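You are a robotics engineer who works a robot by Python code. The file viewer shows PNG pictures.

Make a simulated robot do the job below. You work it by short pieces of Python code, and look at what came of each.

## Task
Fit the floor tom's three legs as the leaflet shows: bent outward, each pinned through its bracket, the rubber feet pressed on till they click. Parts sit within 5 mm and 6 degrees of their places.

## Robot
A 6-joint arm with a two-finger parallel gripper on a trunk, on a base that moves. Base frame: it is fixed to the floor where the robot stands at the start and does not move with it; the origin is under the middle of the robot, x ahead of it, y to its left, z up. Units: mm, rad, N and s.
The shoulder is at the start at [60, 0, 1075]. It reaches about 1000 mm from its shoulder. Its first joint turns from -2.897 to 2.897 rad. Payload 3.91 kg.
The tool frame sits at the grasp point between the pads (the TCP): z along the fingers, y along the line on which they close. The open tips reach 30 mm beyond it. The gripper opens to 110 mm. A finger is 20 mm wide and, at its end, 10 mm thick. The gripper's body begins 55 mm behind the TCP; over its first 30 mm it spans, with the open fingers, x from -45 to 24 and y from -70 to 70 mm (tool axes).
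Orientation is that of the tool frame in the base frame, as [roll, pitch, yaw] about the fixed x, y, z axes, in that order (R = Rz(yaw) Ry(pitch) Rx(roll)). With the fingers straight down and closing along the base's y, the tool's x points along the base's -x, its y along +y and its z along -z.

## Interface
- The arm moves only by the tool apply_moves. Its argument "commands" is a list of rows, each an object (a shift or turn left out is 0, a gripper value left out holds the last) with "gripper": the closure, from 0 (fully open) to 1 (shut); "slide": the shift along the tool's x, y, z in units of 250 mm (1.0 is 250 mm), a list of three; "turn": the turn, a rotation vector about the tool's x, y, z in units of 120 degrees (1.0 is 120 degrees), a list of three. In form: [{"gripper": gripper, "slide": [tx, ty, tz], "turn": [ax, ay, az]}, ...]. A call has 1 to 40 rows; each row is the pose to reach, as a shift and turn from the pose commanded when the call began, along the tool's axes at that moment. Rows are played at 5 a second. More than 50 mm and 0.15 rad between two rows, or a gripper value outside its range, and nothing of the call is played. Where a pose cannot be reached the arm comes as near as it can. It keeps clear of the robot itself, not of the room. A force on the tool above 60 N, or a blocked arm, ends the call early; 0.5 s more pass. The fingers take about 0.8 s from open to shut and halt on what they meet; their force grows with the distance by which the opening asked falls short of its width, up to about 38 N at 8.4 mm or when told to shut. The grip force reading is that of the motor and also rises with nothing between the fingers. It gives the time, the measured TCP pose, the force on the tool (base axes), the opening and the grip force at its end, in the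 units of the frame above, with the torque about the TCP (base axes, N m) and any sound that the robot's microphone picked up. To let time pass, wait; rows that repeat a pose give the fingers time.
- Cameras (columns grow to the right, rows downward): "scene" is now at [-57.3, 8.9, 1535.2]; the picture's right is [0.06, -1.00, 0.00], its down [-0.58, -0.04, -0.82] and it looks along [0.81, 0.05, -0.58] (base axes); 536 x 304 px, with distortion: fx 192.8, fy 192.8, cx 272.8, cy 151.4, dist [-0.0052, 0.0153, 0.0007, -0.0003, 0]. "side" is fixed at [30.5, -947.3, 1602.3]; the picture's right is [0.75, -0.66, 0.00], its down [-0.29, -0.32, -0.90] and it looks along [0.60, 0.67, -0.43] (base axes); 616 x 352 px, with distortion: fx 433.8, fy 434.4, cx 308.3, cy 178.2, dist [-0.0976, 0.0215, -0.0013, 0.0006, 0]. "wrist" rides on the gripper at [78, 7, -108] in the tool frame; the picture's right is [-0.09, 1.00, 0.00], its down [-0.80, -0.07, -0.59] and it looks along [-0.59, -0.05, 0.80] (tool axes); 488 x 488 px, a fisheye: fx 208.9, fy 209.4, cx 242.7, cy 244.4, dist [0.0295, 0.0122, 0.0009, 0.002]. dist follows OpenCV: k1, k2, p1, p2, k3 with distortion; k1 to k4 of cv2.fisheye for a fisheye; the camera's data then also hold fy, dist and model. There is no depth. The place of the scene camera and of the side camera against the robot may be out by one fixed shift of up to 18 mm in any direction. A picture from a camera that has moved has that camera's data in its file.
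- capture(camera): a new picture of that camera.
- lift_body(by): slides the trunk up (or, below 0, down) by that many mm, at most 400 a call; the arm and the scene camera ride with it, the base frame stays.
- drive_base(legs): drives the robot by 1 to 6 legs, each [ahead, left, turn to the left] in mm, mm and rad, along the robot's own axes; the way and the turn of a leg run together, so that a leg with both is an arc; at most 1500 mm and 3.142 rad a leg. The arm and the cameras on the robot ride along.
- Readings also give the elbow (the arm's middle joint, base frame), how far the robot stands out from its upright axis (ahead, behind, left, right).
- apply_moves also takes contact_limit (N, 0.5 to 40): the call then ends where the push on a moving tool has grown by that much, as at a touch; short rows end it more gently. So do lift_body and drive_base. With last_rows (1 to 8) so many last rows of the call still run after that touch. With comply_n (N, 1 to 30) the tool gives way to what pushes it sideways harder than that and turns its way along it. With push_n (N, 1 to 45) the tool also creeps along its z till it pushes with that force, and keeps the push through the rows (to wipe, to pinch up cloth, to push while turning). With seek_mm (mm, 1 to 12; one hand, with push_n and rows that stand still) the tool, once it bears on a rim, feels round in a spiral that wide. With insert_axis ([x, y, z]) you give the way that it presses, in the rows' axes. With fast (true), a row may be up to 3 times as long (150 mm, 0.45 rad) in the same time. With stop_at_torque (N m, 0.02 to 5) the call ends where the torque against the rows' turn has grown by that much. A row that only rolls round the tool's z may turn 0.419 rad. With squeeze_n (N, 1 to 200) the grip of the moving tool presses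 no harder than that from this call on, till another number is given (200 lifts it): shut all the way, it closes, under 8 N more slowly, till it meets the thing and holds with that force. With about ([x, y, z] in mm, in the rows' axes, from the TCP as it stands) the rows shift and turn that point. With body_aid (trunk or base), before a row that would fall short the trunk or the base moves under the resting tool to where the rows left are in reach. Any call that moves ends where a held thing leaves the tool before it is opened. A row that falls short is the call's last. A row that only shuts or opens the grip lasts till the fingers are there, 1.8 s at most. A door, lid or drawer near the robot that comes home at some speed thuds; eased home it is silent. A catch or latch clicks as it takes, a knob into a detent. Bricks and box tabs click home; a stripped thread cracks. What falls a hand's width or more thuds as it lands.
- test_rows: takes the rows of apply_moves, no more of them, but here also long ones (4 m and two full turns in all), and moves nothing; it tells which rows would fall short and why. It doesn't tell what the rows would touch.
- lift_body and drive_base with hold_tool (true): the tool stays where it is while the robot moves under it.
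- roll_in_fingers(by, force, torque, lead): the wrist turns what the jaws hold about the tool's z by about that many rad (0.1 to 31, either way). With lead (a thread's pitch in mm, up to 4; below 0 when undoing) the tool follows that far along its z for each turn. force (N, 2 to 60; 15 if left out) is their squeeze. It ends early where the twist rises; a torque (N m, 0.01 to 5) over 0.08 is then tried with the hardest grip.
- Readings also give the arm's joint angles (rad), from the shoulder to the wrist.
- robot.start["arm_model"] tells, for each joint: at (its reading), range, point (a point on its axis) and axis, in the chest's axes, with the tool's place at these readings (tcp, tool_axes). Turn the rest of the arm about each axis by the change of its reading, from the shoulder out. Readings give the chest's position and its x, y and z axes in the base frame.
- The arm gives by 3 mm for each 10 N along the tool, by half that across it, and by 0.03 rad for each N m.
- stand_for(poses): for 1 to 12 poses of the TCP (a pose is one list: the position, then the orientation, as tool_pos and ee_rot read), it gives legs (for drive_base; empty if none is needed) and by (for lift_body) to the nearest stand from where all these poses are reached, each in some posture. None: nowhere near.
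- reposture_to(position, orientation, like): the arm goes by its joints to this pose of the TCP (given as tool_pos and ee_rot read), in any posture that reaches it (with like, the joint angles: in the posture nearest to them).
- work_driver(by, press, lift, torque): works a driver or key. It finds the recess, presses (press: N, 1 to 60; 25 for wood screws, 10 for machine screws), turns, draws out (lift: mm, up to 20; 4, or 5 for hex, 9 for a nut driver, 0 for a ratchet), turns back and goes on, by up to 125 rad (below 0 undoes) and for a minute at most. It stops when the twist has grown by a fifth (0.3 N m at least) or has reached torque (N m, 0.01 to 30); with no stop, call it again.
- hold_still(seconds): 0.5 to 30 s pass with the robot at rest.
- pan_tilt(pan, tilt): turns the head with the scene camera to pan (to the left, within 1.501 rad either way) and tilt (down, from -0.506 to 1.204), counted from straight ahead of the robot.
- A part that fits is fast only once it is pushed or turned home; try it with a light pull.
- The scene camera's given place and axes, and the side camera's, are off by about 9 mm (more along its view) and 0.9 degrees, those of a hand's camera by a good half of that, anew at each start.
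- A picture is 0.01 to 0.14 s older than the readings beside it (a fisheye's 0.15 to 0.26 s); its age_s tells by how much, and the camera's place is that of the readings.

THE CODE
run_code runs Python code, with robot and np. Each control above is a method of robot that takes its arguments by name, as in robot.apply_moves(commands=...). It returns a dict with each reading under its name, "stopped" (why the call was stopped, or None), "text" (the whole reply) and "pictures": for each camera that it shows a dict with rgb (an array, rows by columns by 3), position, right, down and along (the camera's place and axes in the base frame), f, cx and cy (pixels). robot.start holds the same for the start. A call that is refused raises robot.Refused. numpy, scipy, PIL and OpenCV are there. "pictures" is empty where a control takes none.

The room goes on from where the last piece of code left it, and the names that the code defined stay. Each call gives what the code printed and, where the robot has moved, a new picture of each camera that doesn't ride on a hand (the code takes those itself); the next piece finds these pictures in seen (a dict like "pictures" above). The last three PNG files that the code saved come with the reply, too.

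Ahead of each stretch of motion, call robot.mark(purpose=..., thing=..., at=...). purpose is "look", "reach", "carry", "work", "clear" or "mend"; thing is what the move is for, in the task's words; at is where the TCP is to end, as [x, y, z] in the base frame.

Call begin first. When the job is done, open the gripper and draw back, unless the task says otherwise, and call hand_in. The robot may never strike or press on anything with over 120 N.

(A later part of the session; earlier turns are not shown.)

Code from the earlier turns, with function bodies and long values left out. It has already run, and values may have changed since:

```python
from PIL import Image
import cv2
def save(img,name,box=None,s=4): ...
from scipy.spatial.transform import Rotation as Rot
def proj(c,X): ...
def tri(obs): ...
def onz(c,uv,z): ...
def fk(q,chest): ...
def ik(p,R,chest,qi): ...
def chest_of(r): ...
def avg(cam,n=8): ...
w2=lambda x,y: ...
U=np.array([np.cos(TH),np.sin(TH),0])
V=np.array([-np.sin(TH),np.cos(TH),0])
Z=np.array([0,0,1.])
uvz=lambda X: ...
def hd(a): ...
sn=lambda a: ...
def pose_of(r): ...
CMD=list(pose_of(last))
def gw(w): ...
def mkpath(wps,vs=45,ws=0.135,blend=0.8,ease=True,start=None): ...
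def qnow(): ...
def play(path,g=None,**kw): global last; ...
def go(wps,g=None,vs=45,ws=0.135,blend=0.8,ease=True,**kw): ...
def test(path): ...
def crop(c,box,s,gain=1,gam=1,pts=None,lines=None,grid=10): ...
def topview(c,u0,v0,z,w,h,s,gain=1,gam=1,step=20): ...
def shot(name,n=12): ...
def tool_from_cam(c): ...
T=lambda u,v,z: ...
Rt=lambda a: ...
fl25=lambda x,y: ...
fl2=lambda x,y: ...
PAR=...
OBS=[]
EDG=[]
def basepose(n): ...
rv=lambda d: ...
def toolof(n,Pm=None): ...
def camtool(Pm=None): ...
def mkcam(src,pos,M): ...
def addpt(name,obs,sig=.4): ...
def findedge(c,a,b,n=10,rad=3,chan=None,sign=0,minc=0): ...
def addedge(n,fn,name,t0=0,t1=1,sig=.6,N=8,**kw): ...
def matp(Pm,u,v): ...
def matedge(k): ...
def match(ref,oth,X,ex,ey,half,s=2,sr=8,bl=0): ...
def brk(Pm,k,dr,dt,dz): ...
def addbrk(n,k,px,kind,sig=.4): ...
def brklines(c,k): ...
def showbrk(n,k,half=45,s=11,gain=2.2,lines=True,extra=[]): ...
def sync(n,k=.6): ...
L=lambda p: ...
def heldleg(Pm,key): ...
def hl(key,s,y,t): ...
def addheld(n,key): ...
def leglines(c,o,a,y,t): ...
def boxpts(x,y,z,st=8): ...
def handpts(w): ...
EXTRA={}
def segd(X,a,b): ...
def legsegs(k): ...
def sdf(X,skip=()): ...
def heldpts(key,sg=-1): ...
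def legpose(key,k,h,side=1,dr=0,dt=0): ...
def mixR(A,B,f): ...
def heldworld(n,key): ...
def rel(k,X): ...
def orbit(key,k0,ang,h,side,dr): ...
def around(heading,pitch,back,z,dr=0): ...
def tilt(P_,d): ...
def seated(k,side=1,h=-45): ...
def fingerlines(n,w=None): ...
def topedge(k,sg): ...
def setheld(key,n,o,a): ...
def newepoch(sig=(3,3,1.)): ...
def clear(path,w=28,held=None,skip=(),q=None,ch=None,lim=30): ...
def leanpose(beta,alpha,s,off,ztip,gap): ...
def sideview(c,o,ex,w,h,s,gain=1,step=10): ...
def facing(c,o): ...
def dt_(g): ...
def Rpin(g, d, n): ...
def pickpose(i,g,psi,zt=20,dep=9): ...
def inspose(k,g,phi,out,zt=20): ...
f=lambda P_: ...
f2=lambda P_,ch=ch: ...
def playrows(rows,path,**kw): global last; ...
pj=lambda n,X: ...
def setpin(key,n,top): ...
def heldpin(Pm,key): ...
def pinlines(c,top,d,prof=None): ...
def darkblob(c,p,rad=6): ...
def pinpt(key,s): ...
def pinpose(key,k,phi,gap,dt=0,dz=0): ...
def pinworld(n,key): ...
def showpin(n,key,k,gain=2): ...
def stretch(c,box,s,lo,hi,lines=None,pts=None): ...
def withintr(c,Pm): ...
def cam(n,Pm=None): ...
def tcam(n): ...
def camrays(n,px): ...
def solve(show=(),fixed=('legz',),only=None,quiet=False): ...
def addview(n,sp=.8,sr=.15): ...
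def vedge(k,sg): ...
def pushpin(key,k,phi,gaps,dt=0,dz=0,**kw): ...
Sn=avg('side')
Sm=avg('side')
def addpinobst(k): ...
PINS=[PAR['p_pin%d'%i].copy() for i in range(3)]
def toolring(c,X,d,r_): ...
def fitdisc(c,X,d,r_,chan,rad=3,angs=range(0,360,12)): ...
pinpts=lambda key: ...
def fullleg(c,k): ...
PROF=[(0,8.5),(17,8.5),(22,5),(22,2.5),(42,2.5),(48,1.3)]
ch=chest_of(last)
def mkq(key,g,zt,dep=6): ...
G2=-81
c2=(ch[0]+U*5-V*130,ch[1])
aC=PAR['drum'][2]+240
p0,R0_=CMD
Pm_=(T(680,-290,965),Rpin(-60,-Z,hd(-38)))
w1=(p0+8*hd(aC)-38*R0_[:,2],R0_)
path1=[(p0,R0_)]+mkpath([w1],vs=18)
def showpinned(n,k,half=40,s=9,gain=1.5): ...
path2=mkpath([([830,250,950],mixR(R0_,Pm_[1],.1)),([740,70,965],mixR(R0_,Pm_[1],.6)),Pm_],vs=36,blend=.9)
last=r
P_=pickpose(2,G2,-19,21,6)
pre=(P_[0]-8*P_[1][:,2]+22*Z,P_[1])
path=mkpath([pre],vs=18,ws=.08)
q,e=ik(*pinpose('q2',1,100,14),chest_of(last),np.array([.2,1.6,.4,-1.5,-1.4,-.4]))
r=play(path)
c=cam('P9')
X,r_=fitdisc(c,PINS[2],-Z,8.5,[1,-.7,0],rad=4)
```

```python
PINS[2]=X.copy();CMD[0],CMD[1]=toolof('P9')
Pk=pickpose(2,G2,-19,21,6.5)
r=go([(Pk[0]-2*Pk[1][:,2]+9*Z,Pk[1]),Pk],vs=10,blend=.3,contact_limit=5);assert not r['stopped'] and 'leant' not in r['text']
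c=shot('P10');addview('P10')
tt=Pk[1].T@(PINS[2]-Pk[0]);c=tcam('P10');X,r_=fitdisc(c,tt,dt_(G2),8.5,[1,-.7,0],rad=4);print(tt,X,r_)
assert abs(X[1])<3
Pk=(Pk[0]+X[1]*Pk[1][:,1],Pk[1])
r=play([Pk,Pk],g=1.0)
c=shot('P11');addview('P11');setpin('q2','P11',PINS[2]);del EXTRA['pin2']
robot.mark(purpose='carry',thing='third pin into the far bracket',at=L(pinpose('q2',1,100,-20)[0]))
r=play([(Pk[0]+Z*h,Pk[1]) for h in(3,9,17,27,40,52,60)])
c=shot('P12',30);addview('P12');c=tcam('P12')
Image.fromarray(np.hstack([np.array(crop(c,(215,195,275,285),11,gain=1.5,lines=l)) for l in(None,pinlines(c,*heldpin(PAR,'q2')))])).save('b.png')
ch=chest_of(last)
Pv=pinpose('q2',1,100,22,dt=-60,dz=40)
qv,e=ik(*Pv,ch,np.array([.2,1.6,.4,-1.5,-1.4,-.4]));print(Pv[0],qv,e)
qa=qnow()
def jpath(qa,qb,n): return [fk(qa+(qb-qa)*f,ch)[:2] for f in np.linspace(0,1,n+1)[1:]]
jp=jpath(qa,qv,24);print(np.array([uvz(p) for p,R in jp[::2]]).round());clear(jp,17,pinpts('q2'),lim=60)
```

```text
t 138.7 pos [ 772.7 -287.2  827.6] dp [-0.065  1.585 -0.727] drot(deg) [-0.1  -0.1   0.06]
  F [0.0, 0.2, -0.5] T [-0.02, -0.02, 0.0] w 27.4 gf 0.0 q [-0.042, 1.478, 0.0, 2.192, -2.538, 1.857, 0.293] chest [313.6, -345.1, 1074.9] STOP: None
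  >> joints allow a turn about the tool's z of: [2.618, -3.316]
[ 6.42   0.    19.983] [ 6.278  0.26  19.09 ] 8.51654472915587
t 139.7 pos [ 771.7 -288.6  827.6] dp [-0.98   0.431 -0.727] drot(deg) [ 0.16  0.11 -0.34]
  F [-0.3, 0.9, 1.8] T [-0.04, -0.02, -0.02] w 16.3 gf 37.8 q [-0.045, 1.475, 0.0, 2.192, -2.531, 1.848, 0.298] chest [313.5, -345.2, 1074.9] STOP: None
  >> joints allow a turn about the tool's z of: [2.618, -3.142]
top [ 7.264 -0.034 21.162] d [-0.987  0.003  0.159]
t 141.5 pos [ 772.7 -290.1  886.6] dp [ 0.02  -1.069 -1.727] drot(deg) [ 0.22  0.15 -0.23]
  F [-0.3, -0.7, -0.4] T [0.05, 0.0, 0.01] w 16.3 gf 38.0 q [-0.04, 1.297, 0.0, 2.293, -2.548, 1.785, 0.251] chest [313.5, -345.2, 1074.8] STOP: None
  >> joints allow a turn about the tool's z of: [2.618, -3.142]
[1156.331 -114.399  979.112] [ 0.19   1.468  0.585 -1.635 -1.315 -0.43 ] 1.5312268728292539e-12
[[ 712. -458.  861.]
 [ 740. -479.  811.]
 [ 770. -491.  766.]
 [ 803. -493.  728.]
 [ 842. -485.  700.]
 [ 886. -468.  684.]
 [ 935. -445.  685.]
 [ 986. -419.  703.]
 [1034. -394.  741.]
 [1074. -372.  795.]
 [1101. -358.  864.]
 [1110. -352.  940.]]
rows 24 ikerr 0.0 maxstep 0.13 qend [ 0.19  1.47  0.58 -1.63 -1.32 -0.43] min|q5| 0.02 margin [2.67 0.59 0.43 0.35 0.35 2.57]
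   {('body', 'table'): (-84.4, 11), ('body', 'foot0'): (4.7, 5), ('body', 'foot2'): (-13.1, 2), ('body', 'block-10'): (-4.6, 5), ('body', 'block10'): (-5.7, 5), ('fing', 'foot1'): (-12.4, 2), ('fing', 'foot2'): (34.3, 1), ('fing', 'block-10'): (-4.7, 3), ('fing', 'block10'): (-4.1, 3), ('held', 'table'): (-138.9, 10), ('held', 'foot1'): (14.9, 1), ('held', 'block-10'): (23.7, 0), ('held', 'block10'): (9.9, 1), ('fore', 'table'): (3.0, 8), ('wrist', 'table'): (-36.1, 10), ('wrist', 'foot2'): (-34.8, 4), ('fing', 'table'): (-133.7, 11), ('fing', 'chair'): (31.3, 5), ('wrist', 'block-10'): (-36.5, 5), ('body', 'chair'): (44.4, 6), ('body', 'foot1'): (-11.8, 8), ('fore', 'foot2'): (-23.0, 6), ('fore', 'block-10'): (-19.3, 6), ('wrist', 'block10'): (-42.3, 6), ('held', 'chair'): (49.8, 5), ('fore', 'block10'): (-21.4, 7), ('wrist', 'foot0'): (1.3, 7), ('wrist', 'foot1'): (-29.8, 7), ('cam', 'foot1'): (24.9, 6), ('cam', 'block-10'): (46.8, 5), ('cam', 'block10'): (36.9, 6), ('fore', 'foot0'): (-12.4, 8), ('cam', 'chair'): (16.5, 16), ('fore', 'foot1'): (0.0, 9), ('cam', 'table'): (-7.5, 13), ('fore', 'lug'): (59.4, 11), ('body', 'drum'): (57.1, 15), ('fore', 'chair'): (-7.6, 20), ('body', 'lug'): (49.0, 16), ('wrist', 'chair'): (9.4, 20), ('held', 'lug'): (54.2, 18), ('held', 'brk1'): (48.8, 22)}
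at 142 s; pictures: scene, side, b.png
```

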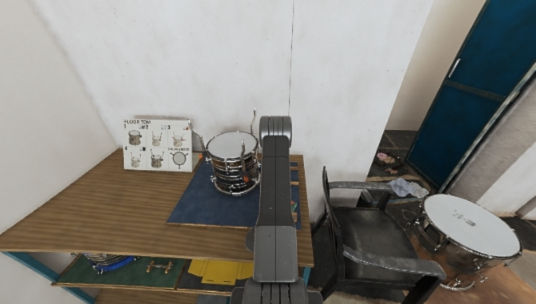

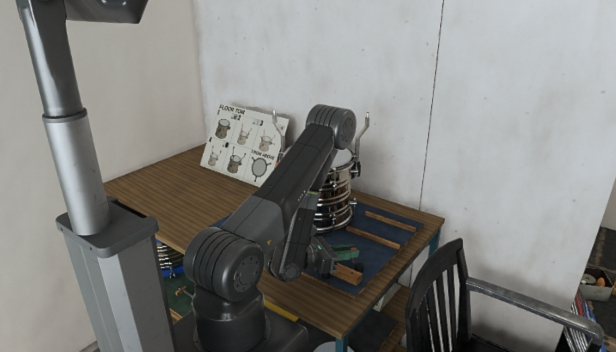

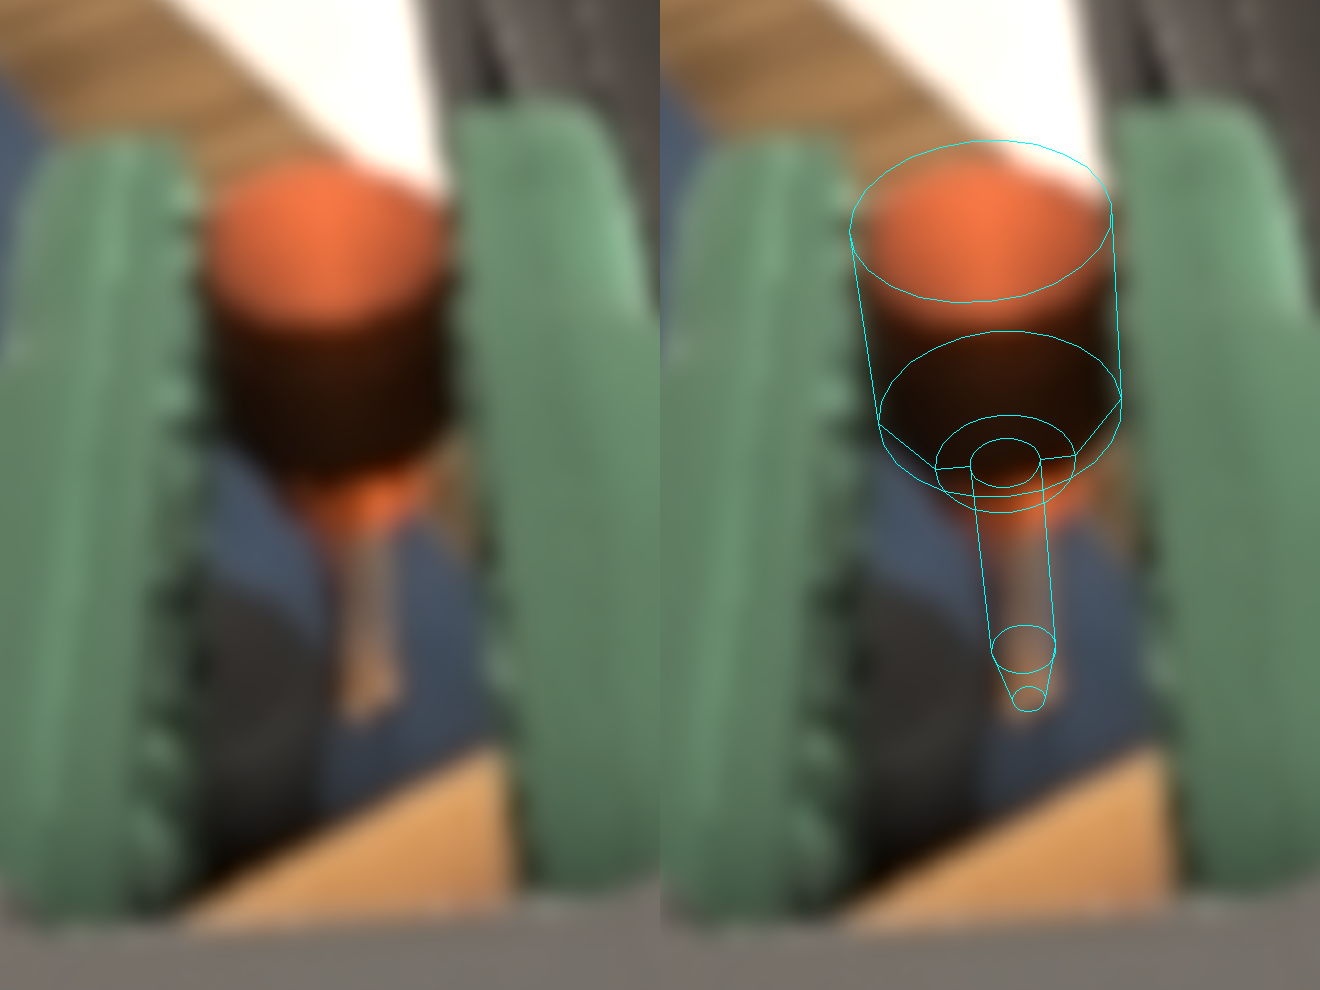

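```python
print('chair far top',*(lambda t:(uvz(t[0]),t[1]))(tri([(cam('P8'),w2(370,231)),(cam('P9'),w2(478,256)),(cam('P5'),w2(164,244))])))
print('chair near top',*(lambda t:(uvz(t[0]),t[1]))(tri([(cam('P8'),w2(681,374)),(cam('P9'),w2(806,406)),(cam('P5'),w2(559,166))])))
for p in[(480,270),(560,305),(630,343)]: print(uvz(onz(cam('P8'),w2(*p),880)))
OBS.append(('tool',pinpt('q2',0),np.array([215+325/11,195+243/11]),.3,'pintop'))
EDG.append(('tool',lambda Pm:(pinpt('q2',20)(Pm),pinpt('q2',44)(Pm)),np.array([(358,600),(363,680)])/11+[215,195],.4,'shaft'))
solve(show=['q2'],only=['q2'])
from scipy.interpolate import PchipInterpolator
Pb=pinpose('q2',1,100,12);qb,e=ik(*Pb,ch,np.array([.2,1.6,.4,-1.5,-1.4,-.4]))
qv,e2=ik(*pinpose('q2',1,100,15,dt=-35,dz=25),ch,qb);print(qb,e,qv,e2)
Qw=np.array([qa,[0.0,0.92,2.17,-2.3,1.05,0.12],[0.07,0.78,1.72,-2.0,0.1,-.08],[.14,1.1,1.05,-1.75,-.85,-.3],qv,qb])
tt_=np.r_[0,np.cumsum(np.abs(np.diff(Qw,axis=0)).max(1))];Qd=PchipInterpolator(tt_,Qw)(np.linspace(0,tt_[-1],400))
Pd=[fk(q,ch)[:2] for q in Qd];print('model offset',Pd[0][0]-basepose('P12')[0],np.degrees(Rot.from_matrix(Pd[0][1]@basepose('P12')[1].T).as_rotvec()))
s_=np.r_[0,np.cumsum([max(np.linalg.norm(b[0]-a[0])/32,Rot.from_matrix(b[1]@a[1].T).magnitude()/.125,np.abs(q2-q1).max()/.18) for a,b,q1,q2 in zip(Pd,Pd[1:],Qd,Qd[1:])])]
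n=int(s_[-1]+2.5);w=np.ones(n);w[[0,-1]]=.45;w[[1,-2]]=.8
idx=np.searchsorted(s_,np.cumsum(w)/w.sum()*s_[-1]-1e-9);jp=[Pd[i] for i in idx]
print(np.c_[np.array([uvz(p) for p,R in jp]).round(),Qd[idx].round(2)]);clear(jp,17,pinpts('q2'),lim=50)
CMD[0],CMD[1]=Pd[0];test(jp)
clear([pinpose('q2',1,100,-20)],30,q=qb,lim=50)
```

```text
chair far top [1048.959 -645.364  820.284] [1.1, 0.3, 1.4]
chair near top [ 659.383 -636.09   823.17 ] [1.5, 1.6, 0.2]
[ 828.344 -585.861  880.   ]
[ 755.202 -585.149  880.   ]
[ 697.462 -582.251  880.   ]
cost 79.6 749 outliers [('C1', 'pin2', [0.1, 1.0]), ('P1', 'ft1', [-1.1, 0.1]), ('A9', 'pin1', [-1.7, -0.3])]
q2 [  5.78   0.06  20.61 -80.93  -0.21] +- [0.54 0.16 0.87 1.5  0.34]
[ 0.11   1.599  0.404 -1.615 -1.245 -0.378] 1.432473528420509e-12 [ 0.154  1.507  0.54  -1.62  -1.282 -0.426] 3.2781925923517824e-13
model offset [ 1.642 -0.577  0.37 ] [-0.     0.076 -0.005]
[[ 703.   -453.    894.     -0.04    1.24    2.29   -2.52    1.7     0.24]
 [ 713.   -467.    905.     -0.03    1.15    2.27   -2.47    1.56    0.21]
 [ 725.   -480.    916.     -0.02    1.05    2.25   -2.41    1.39    0.18]
 [ 737.   -488.    921.     -0.01    0.97    2.21   -2.36    1.22    0.15]
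 [ 747.   -492.    919.     -0.      0.92    2.17   -2.3     1.05    0.12]
 [ 761.   -491.    915.      0.01    0.88    2.12   -2.25    0.89    0.09]
 [ 782.   -486.    916.      0.02    0.85    2.06   -2.2     0.73    0.06]
 [ 811.   -478.    923.      0.03    0.82    1.98   -2.15    0.58    0.02]
 [ 838.   -469.    933.      0.04    0.8     1.91   -2.1     0.44   -0.  ]
 [ 865.   -459.    946.      0.05    0.79    1.85   -2.07    0.32   -0.03]
 [ 890.   -448.    960.      0.06    0.78    1.78   -2.03    0.21   -0.06]
 [ 914.   -436.    975.      0.07    0.78    1.71   -2.      0.09   -0.08]
 [ 939.   -423.    989.      0.08    0.79    1.64   -1.96   -0.03   -0.11]
 [ 963.   -409.   1000.      0.09    0.81    1.57   -1.93   -0.16   -0.14]
 [ 988.   -395.   1008.      0.1     0.85    1.48   -1.89   -0.3    -0.17]
 [1010.   -383.   1014.      0.11    0.9     1.39   -1.86   -0.42   -0.2 ]
 [1033.   -371.   1019.      0.12    0.95    1.3    -1.83   -0.55   -0.23]
 [1052.   -360.   1023.      0.13    1.01    1.2    -1.8    -0.68   -0.26]
 [1070.   -351.   1028.      0.14    1.07    1.1    -1.77   -0.79   -0.29]
 [1085.   -343.   1033.      0.14    1.14    1.     -1.73   -0.91   -0.32]
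 [1094.   -336.   1027.      0.15    1.21    0.9    -1.7    -1.02   -0.35]
 [1101.   -330.   1012.      0.15    1.3     0.79   -1.67   -1.14   -0.38]
 [1107.   -327.    987.      0.15    1.42    0.65   -1.63   -1.25   -0.42]
 [1119.   -325.    958.      0.15    1.53    0.51   -1.62   -1.28   -0.42]
 [1128.   -306.    945.      0.12    1.58    0.44   -1.62   -1.26   -0.39]
 [1132.   -296.    939.      0.11    1.6     0.4    -1.62   -1.24   -0.38]]
rows 26 ikerr 0.0 maxstep 0.17 qend [ 0.11  1.6   0.4  -1.62 -1.24 -0.38] min|q5| 0.03 margin [2.71 0.46 0.36 0.34 0.3  2.58]
   {('body', 'foot2'): (43.4, 0), ('held', 'foot1'): (43.8, 0), ('held', 'block-10'): (47.5, 0), ('held', 'block10'): (45.2, 0), ('fing', 'chair'): (33.1, 4), ('held', 'drum'): (39.7, 21), ('held', 'lug'): (30.4, 17), ('held', 'leg1'): (22.9, 24), ('fing', 'leg1'): (43.6, 25), ('fing', 'brk1'): (33.8, 25), ('held', 'brk1'): (5.5, 25), ('fore', 'chair'): (7.1, 23), ('wrist', 'chair'): (24.1, 23), ('cam', 'wall'): (48.2, 25)}
every row is in reach
rows 1 ikerr 0.0 maxstep 0.25 qend [ 0.09  1.49  0.65 -1.55 -1.22 -0.53] min|q5| 1.22 margin [2.78 0.57 0.61 1.31 0.79 2.48]
   {('body', 'drum'): (30.9, 0), ('body', 'lug'): (21.6, 0), ('fing', 'drum'): (37.2, 0), ('fing', 'brk1'): (2.5, 0), ('fing', 'leg1'): (12.0, 0), ('fore', 'chair'): (31.7, 0), ('wrist', 'chair'): (48.7, 0)}
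at 142 s; pictures: scene, side
```

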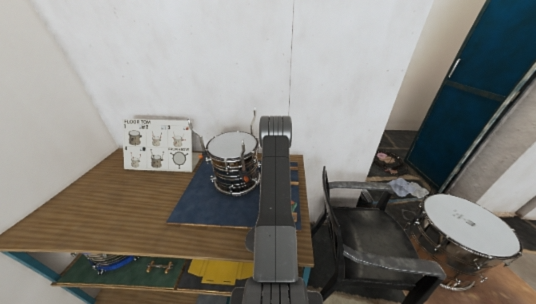

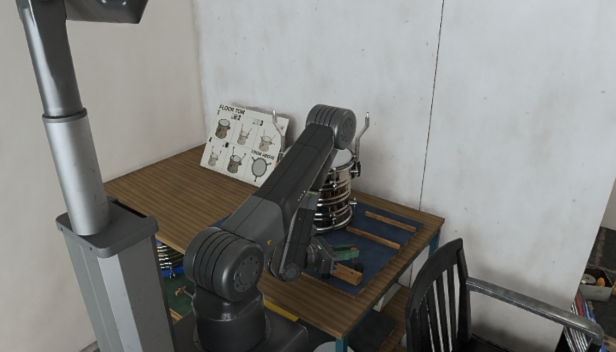

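```python
r=play(jp)
c=shot('B3',50);addview('B3')
showpin('B3','q2',1,gain=1.6).save('b.png');stretch(c,(228,235,268,283),20,10,110).save('a.png');save(c['rgb'],'c.png',None,2)
```

```text
t 147.9 pos [1166.9  -51.9  941.3] dp [-1.515  2.311  2.273] drot(deg) [ 0.13 -0.18  0.28]
  F [-0.1, -0.8, 0.7] T [-0.01, -0.02, 0.01] w 16.3 gf 37.1 q [0.11, 1.588, 0.0, 0.422, -1.611, -1.25, -0.391] chest [314.2, -345.3, 1074.7] STOP: None
  >> joints allow a turn about the tool's z of: [3.316, -2.618]
tip rel hole [9.463 0.964 2.066]
at 148 s; pictures: scene, side, b.png, a.png, c.png
```

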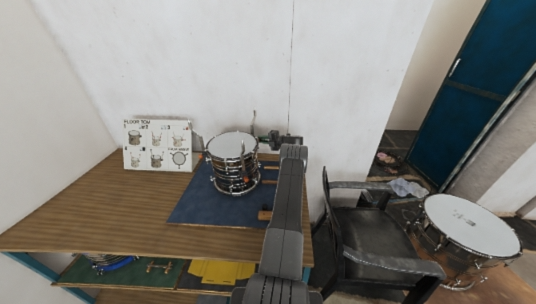

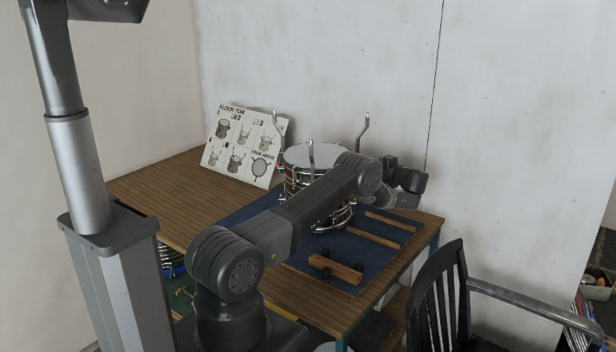

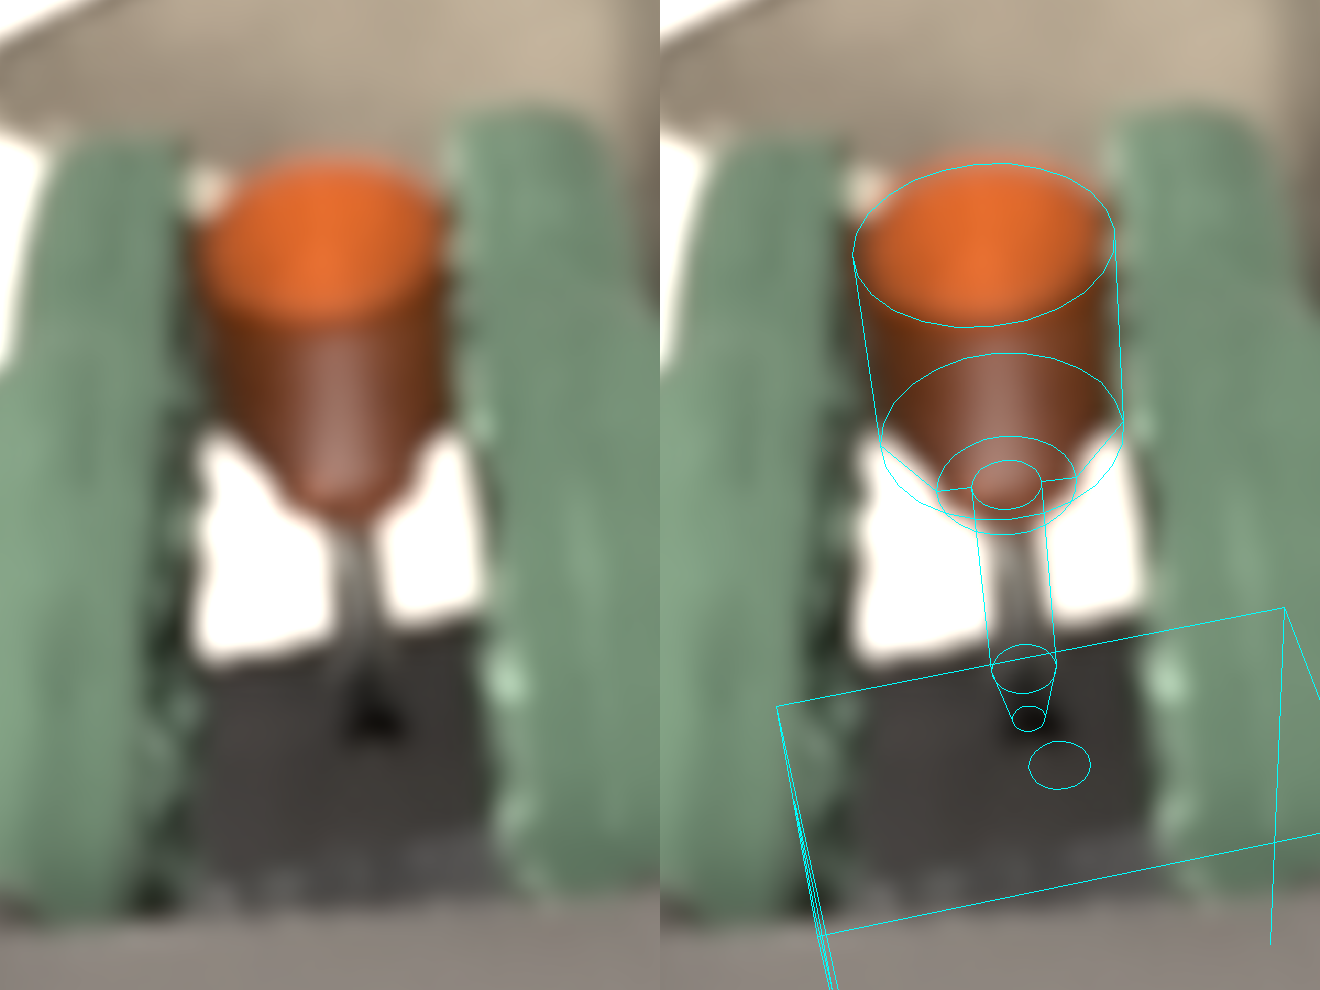

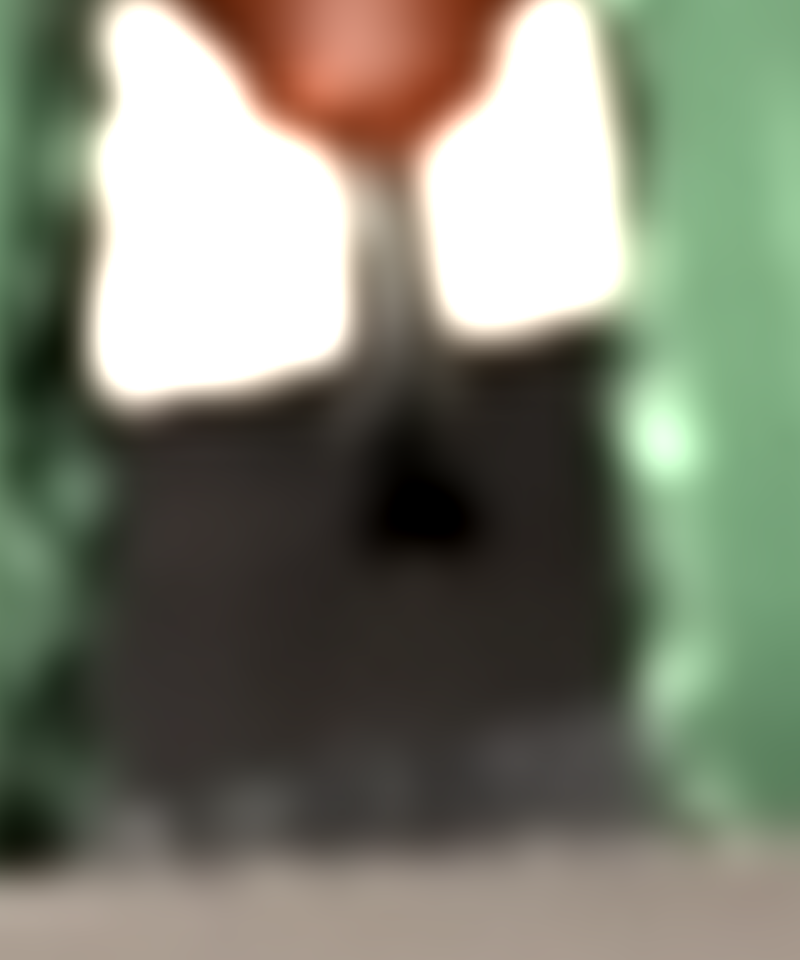

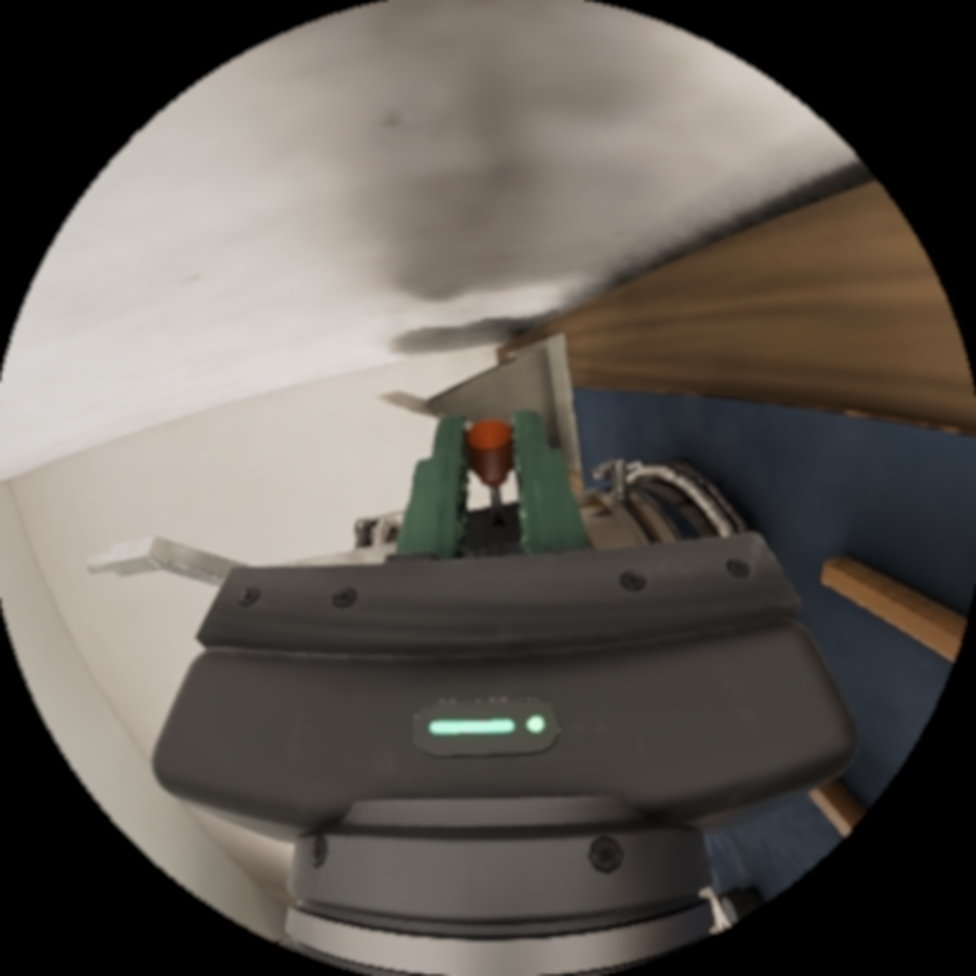

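```python
addview('B3',1.5,.2)
Image.fromarray(np.hstack([np.array(topview(cam(n),1045,-315,795.3,60,50,6,step=5,gain=1.5)) for n in('L1','L2','P5','B3')])).save('a.png')
print(addedge('B3',matedge(3),'mat3',.33,.9,N=10,chan=[1,0,-.5],rad=6,sig=.8).round(1)[::3],proj(cam('B3'),np.array([matedge(3)(PAR)[0]+(matedge(3)(PAR)[1]-matedge(3)(PAR)[0])*(.33+.57*(i+.5)/10) for i in range(0,10,3)])).round(1),PAR['mat'])
crop(cam('B3'),(30,250,190,310),9,lines=fullleg(cam('B3'),1)).save('b.png')
```

```text
[[416.4 205.3]
 [353.8 196.6]
 [318.8 195. ]
 [297.4 194.3]] [[416.4 205.1]
 [353.7 197.6]
 [318.8 194.6]
 [297.4 193.3]] [ 780.269   -0.95   666.16  1137.765 -488.406  113.662]
at 148 s; pictures: a.png, b.png
```

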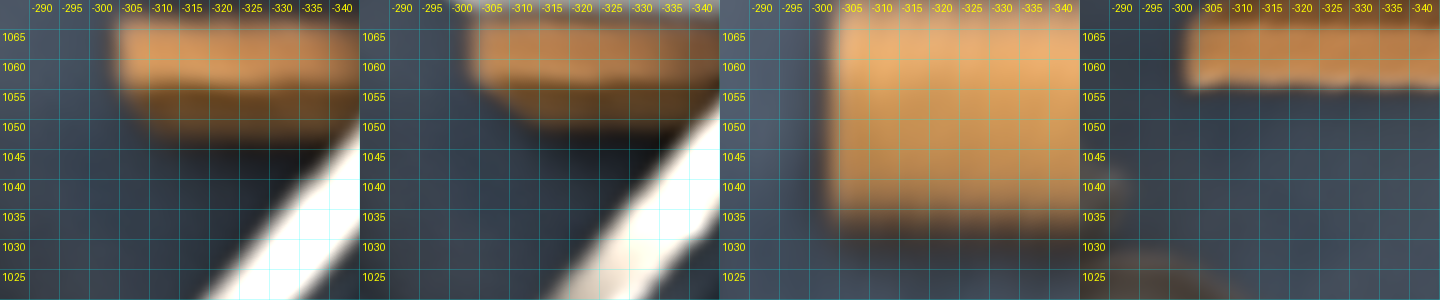

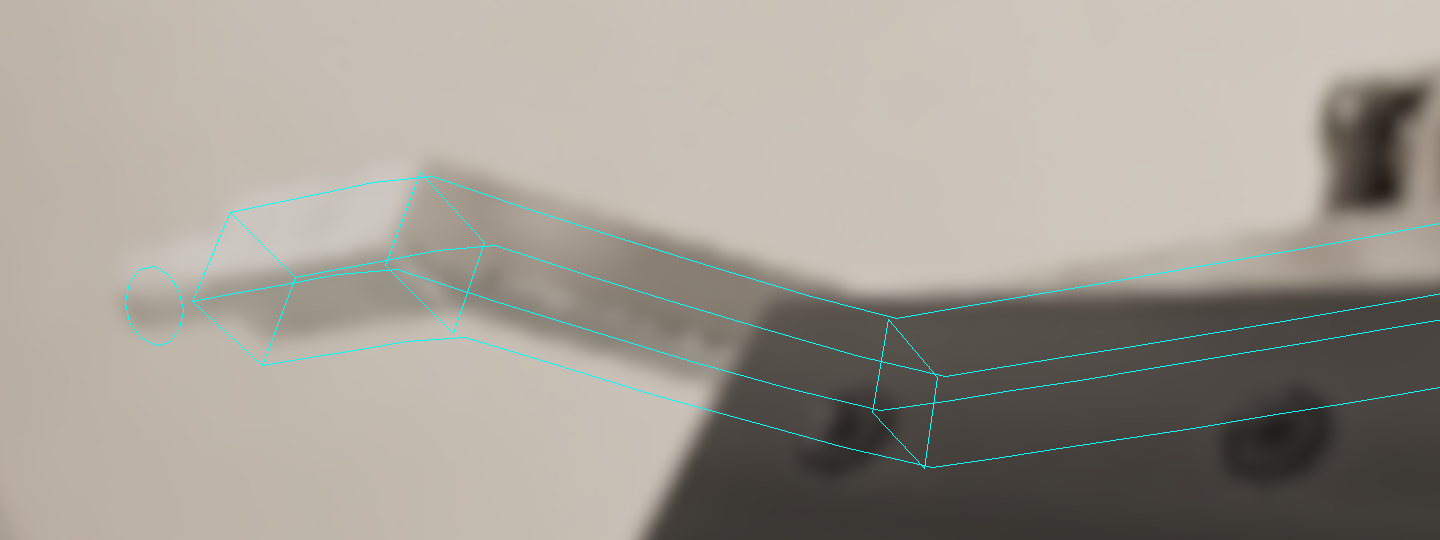

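```python
Sk=avg('side',16)
def shift(a,b,box):
    g=lambda c:cv2.GaussianBlur(c['fl'].mean(2).astype(np.float32),(0,0),1.2)[box[1]:box[3],box[0]:box[2]]
    M=np.eye(2,3,dtype=np.float32)
    try: cc,M=cv2.findTransformECC(g(a),g(b),M,cv2.MOTION_TRANSLATION,(3,100,1e-6),None,1);return M[:,2].round(2),round(cc,3)
    except Exception as e: return None
for nm,box in(('legB',(356,108,376,140)),('legC',(268,112,286,140)),('rim',(290,138,335,160)),('chair',(440,230,470,260))):
    print(nm,shift(Sn,Sm,box),shift(Sm,Sk,box))
newepoch((2,2,.6))
c=cam('P8');b0=np.round(proj(c,brk(PAR,0,15,0,-22))).astype(int)-40
addbrk('P8',0,np.array([(198,222),(143,433)])/9+b0,'corner',.6)
OBS.append(('P8',lambda Pm:Pm['p_pin2'],proj(cam('P8'),T(714.5,-451,831.4)),.4,'pin2'))
addedge('P8',matedge(4),'mat4',.4,.52,N=3,chan=[1,0,-.5],rad=4,sig=.8);addedge('P8',matedge(3),'mat3',.05,.45,N=5,chan=[1,0,-.5],rad=3,sig=.8)
addpt('rail',[pj('L1',T(1055.2,-305,795.3)),pj('L2',T(1056,-304,795.3)),pj('B3',T(1055.3,-302.8,795.3))],.6)
addbrk('B3',1,[249.0,262.0],'pin',.35)
print(addedge('B3',vedge(1,1),'B3e',.2,.33,N=2,sig=.4),addedge('B3',vedge(1,1),'B3e',.6,.66,N=2,sig=.4))
solve(show=['he','drum','drum_1','brk','v_B3','v_P8','q2'])
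showpin('B3','q2',1,gain=1.6).save('b.png')
```

```text
legB (array([0.01, 0.04], dtype=float32), 0.992) (array([0.12, 0.09], dtype=float32), 0.942)
legC (array([0.  , 0.01], dtype=float32), 0.999) (array([0.52, 0.22], dtype=float32), 0.863)
rim (array([ 0.09, -0.01], dtype=float32), 0.994) (array([-0.87, -0.34], dtype=float32), 0.824)
chair (array([0.  , 0.01], dtype=float32), 1.0) (array([-0.01, -0.02], dtype=float32), 0.999)
[] []
cost 85.4 790 outliers [('C1', 'pin2', [0.1, 1.0]), ('P1', 'ft1', [-1.2, 0.1]), ('A9', 'pin1', [-1.7, -0.3])]
he [-2.18  0.99 -1.66 -0.28  0.21  0.  ] +- [0.29 0.46 0.64 0.19 0.19 0.07]
drum [ 970.67   39.41 -139.22  152.79  956.99] +- [1.36 1.13 0.46 0.34 0.37]
brk [11.96 11.56 11.92 44.11 21.67] +- [0.12 0.15 0.14 0.32 0.46]
q2 [  5.9    0.06  20.64 -80.91  -0.19] +- [0.6  0.17 0.86 1.5  0.34]
v_P8 [ 0.03 -0.94  0.08 -0.12  0.04 -0.08] +- [0.59 0.81 0.67 0.15 0.13 0.15]
v_B3 [-0.79 -0.78 -1.29 -0.04 -0.02 -0.09] +- [1.16 1.07 0.61 0.2  0.19 0.18]
drum_1 [ 970.13   38.18 -139.41] +- [0.43 0.55 0.2 ]
tip rel hole [ 8.868 -2.105  0.68 ]
at 148 s; pictures: b.png
```

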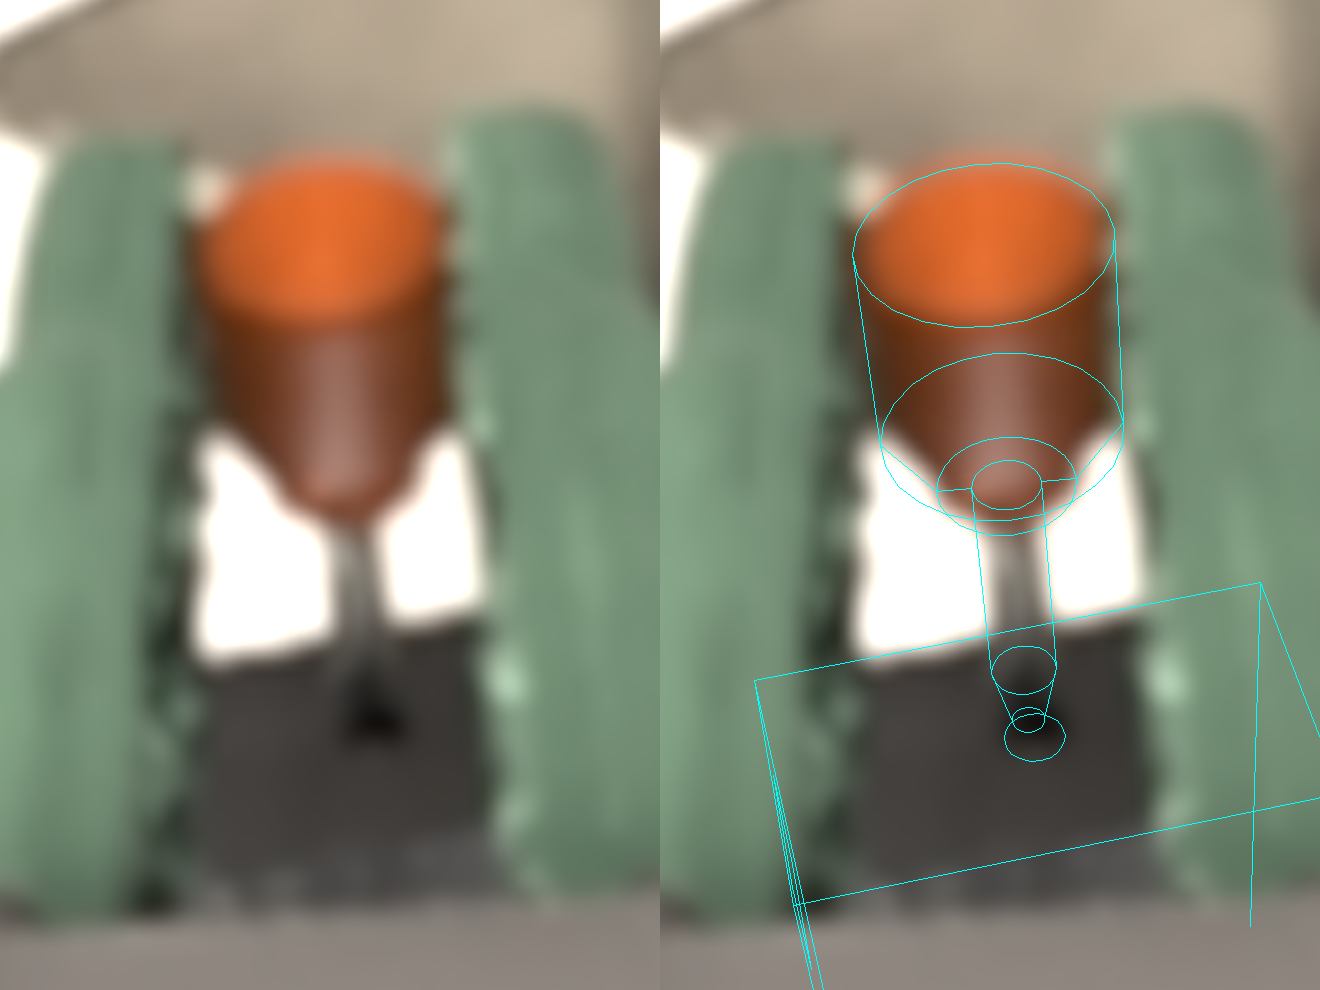

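```python
CMD[0],CMD[1]=toolof('B3')
robot.mark(purpose='work',thing='third pin, pushed through the far bracket',at=L(pinpose('q2',1,100,-20)[0]))
seq=[(7.7,-2.1),(6.5,-2.0),(5.3,-1.1),(4.2,-.2),(3,.4),(1.5,.3),(0,0),(-2,0),(-4,0),(-6,0)]
r=play([pinpose('q2',1,100,g_,dt=d_) for g_,d_ in seq],contact_limit=4)
aB=PAR['drum'][2]+120;F=np.array(r['wrist_force']);print('F r,t,z',np.round([F@hd(aB),F@hd(aB+90),F[2]],1))
c=shot('B4',40);addview('B4')
showpin('B4','q2',1,gain=1.6).save('b.png');stretch(c,(228,235,268,283),20,10,90).save('a.png')
```

```text
t 150.4 pos [1153.5  -46.9  940.3] dp [ 1.093 -0.726  1.226] drot(deg) [-0.03  0.28  0.16]
  F [-0.6, -1.8, 0.0] T [0.01, 0.01, 0.07] w 16.3 gf 38.0 q [0.096, 1.543, 0.0, 0.531, -1.59, -1.237, -0.447] chest [314.2, -345.5, 1074.6] STOP: None
  >> joints allow a turn about the tool's z of: [3.316, -2.443]
F r,t,z [ 0.  -1.9  0. ]
tip rel hole [-5.589 -0.576  0.309]
at 150 s; pictures: scene, side, b.png, a.png
```

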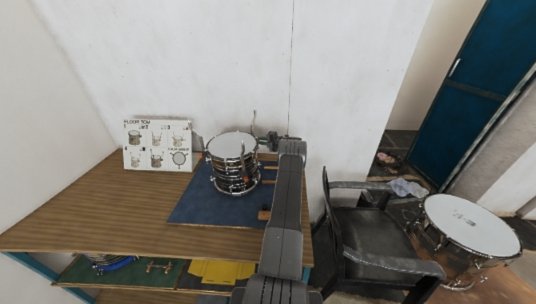

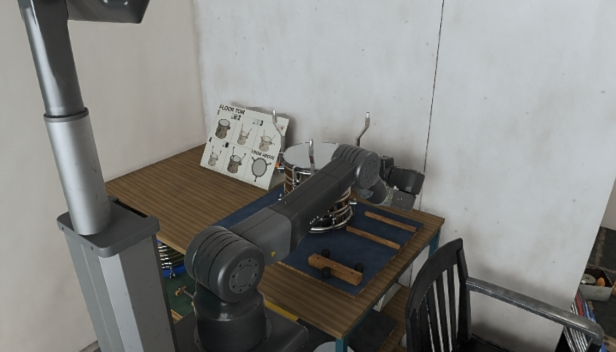

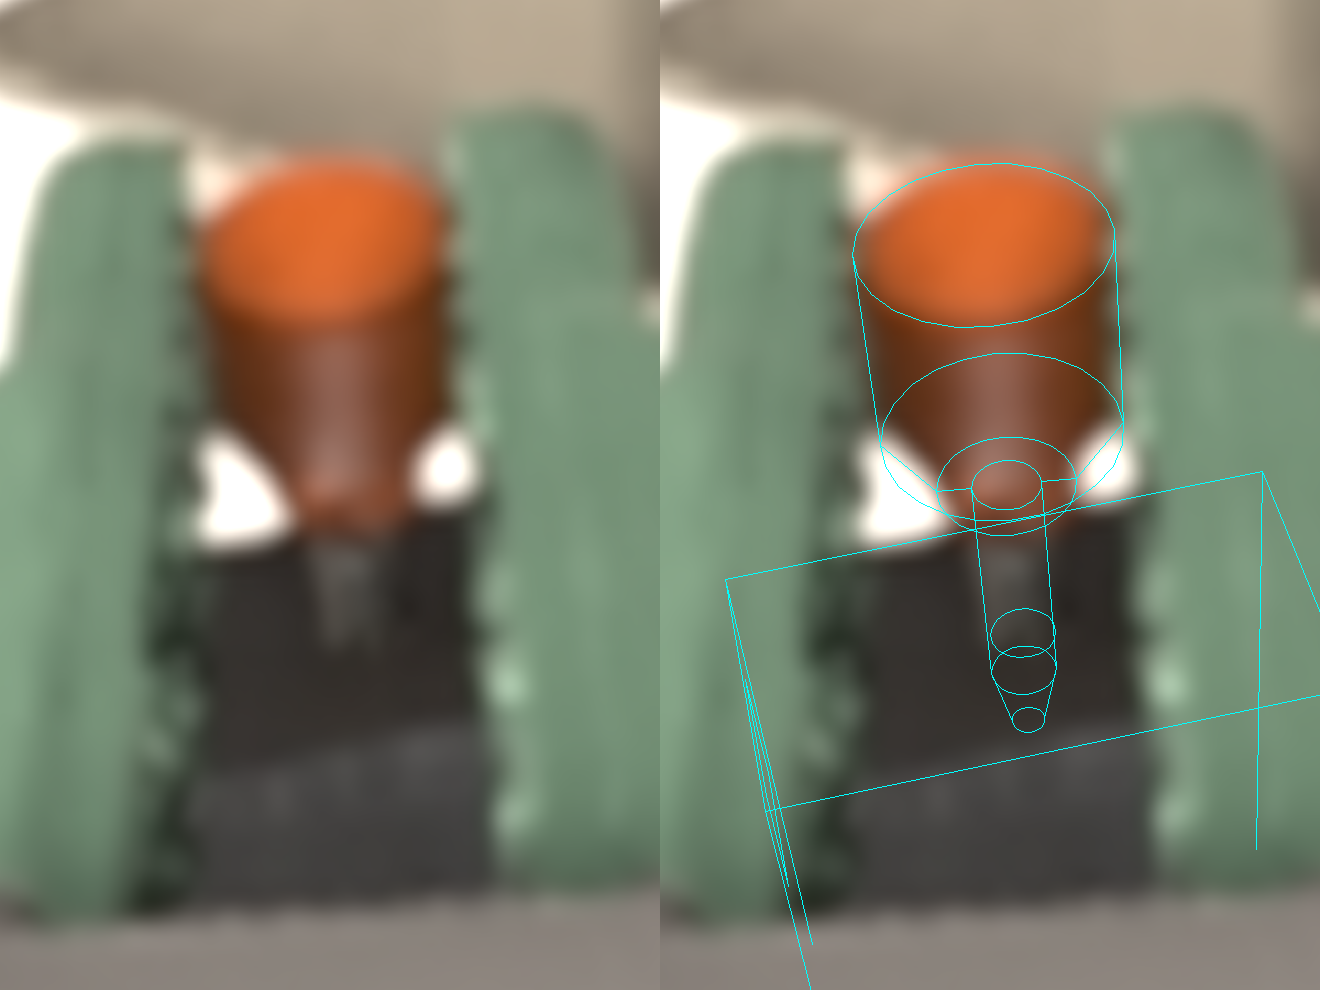

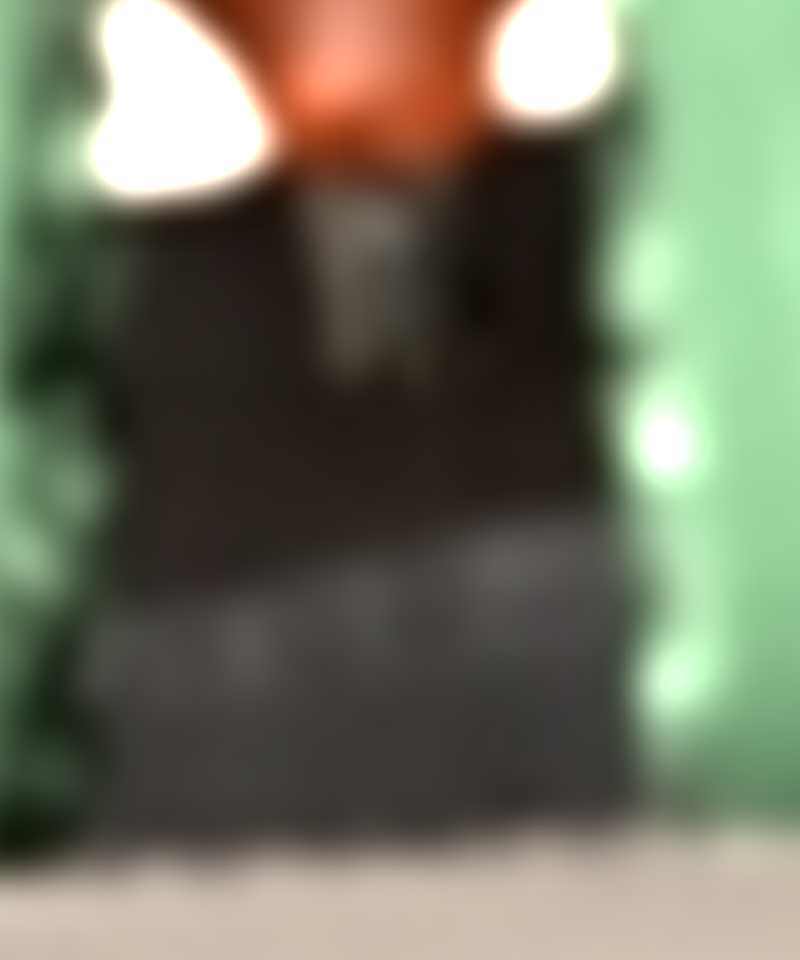

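```python
r,g_=pushpin('q2',1,100,[-8,-10,-12,-14,-16,-17.5,-19,-20,-21,-22,-23,-24,-25,-26,-27,-28],dt=-.7,contact_limit=9)
c=shot('B5',40);addview('B5')
showpin('B5','q2',1,gain=1.6).save('b.png');stretch(c,(228,225,268,273),20,10,90).save('a.png')
```

```text
t 153.9 pos [1138.4  -41.6  939.1] dp [ 6.997 -2.008  0.026] drot(deg) [-0.19  0.31 -0.35]
  F [1.2, -1.3, -1.1] T [-0.07, -0.04, 0.01] w 16.3 gf 38.3 q [0.084, 1.487, 0.0, 0.656, -1.553, -1.216, -0.524] chest [314.3, -345.5, 1074.6] STOP: stopped in row 15: the force on the tool changed by as much as was asked; the commanded pose now lies on the row's line, as far along as the tool got
  >> joints allow a turn about the tool's z of: [3.491, -2.443]
  >> stopped in row 15: the force on the tool changed by as much as was asked; the commanded pose now lies on the row's line, as far along as the tool got
gap -20.7 F r,t,z [ 1.6 -0.8 -1.1]
tip rel hole [-21.434  -0.571   0.659]
at 154 s; pictures: scene, side, b.png, a.png
```

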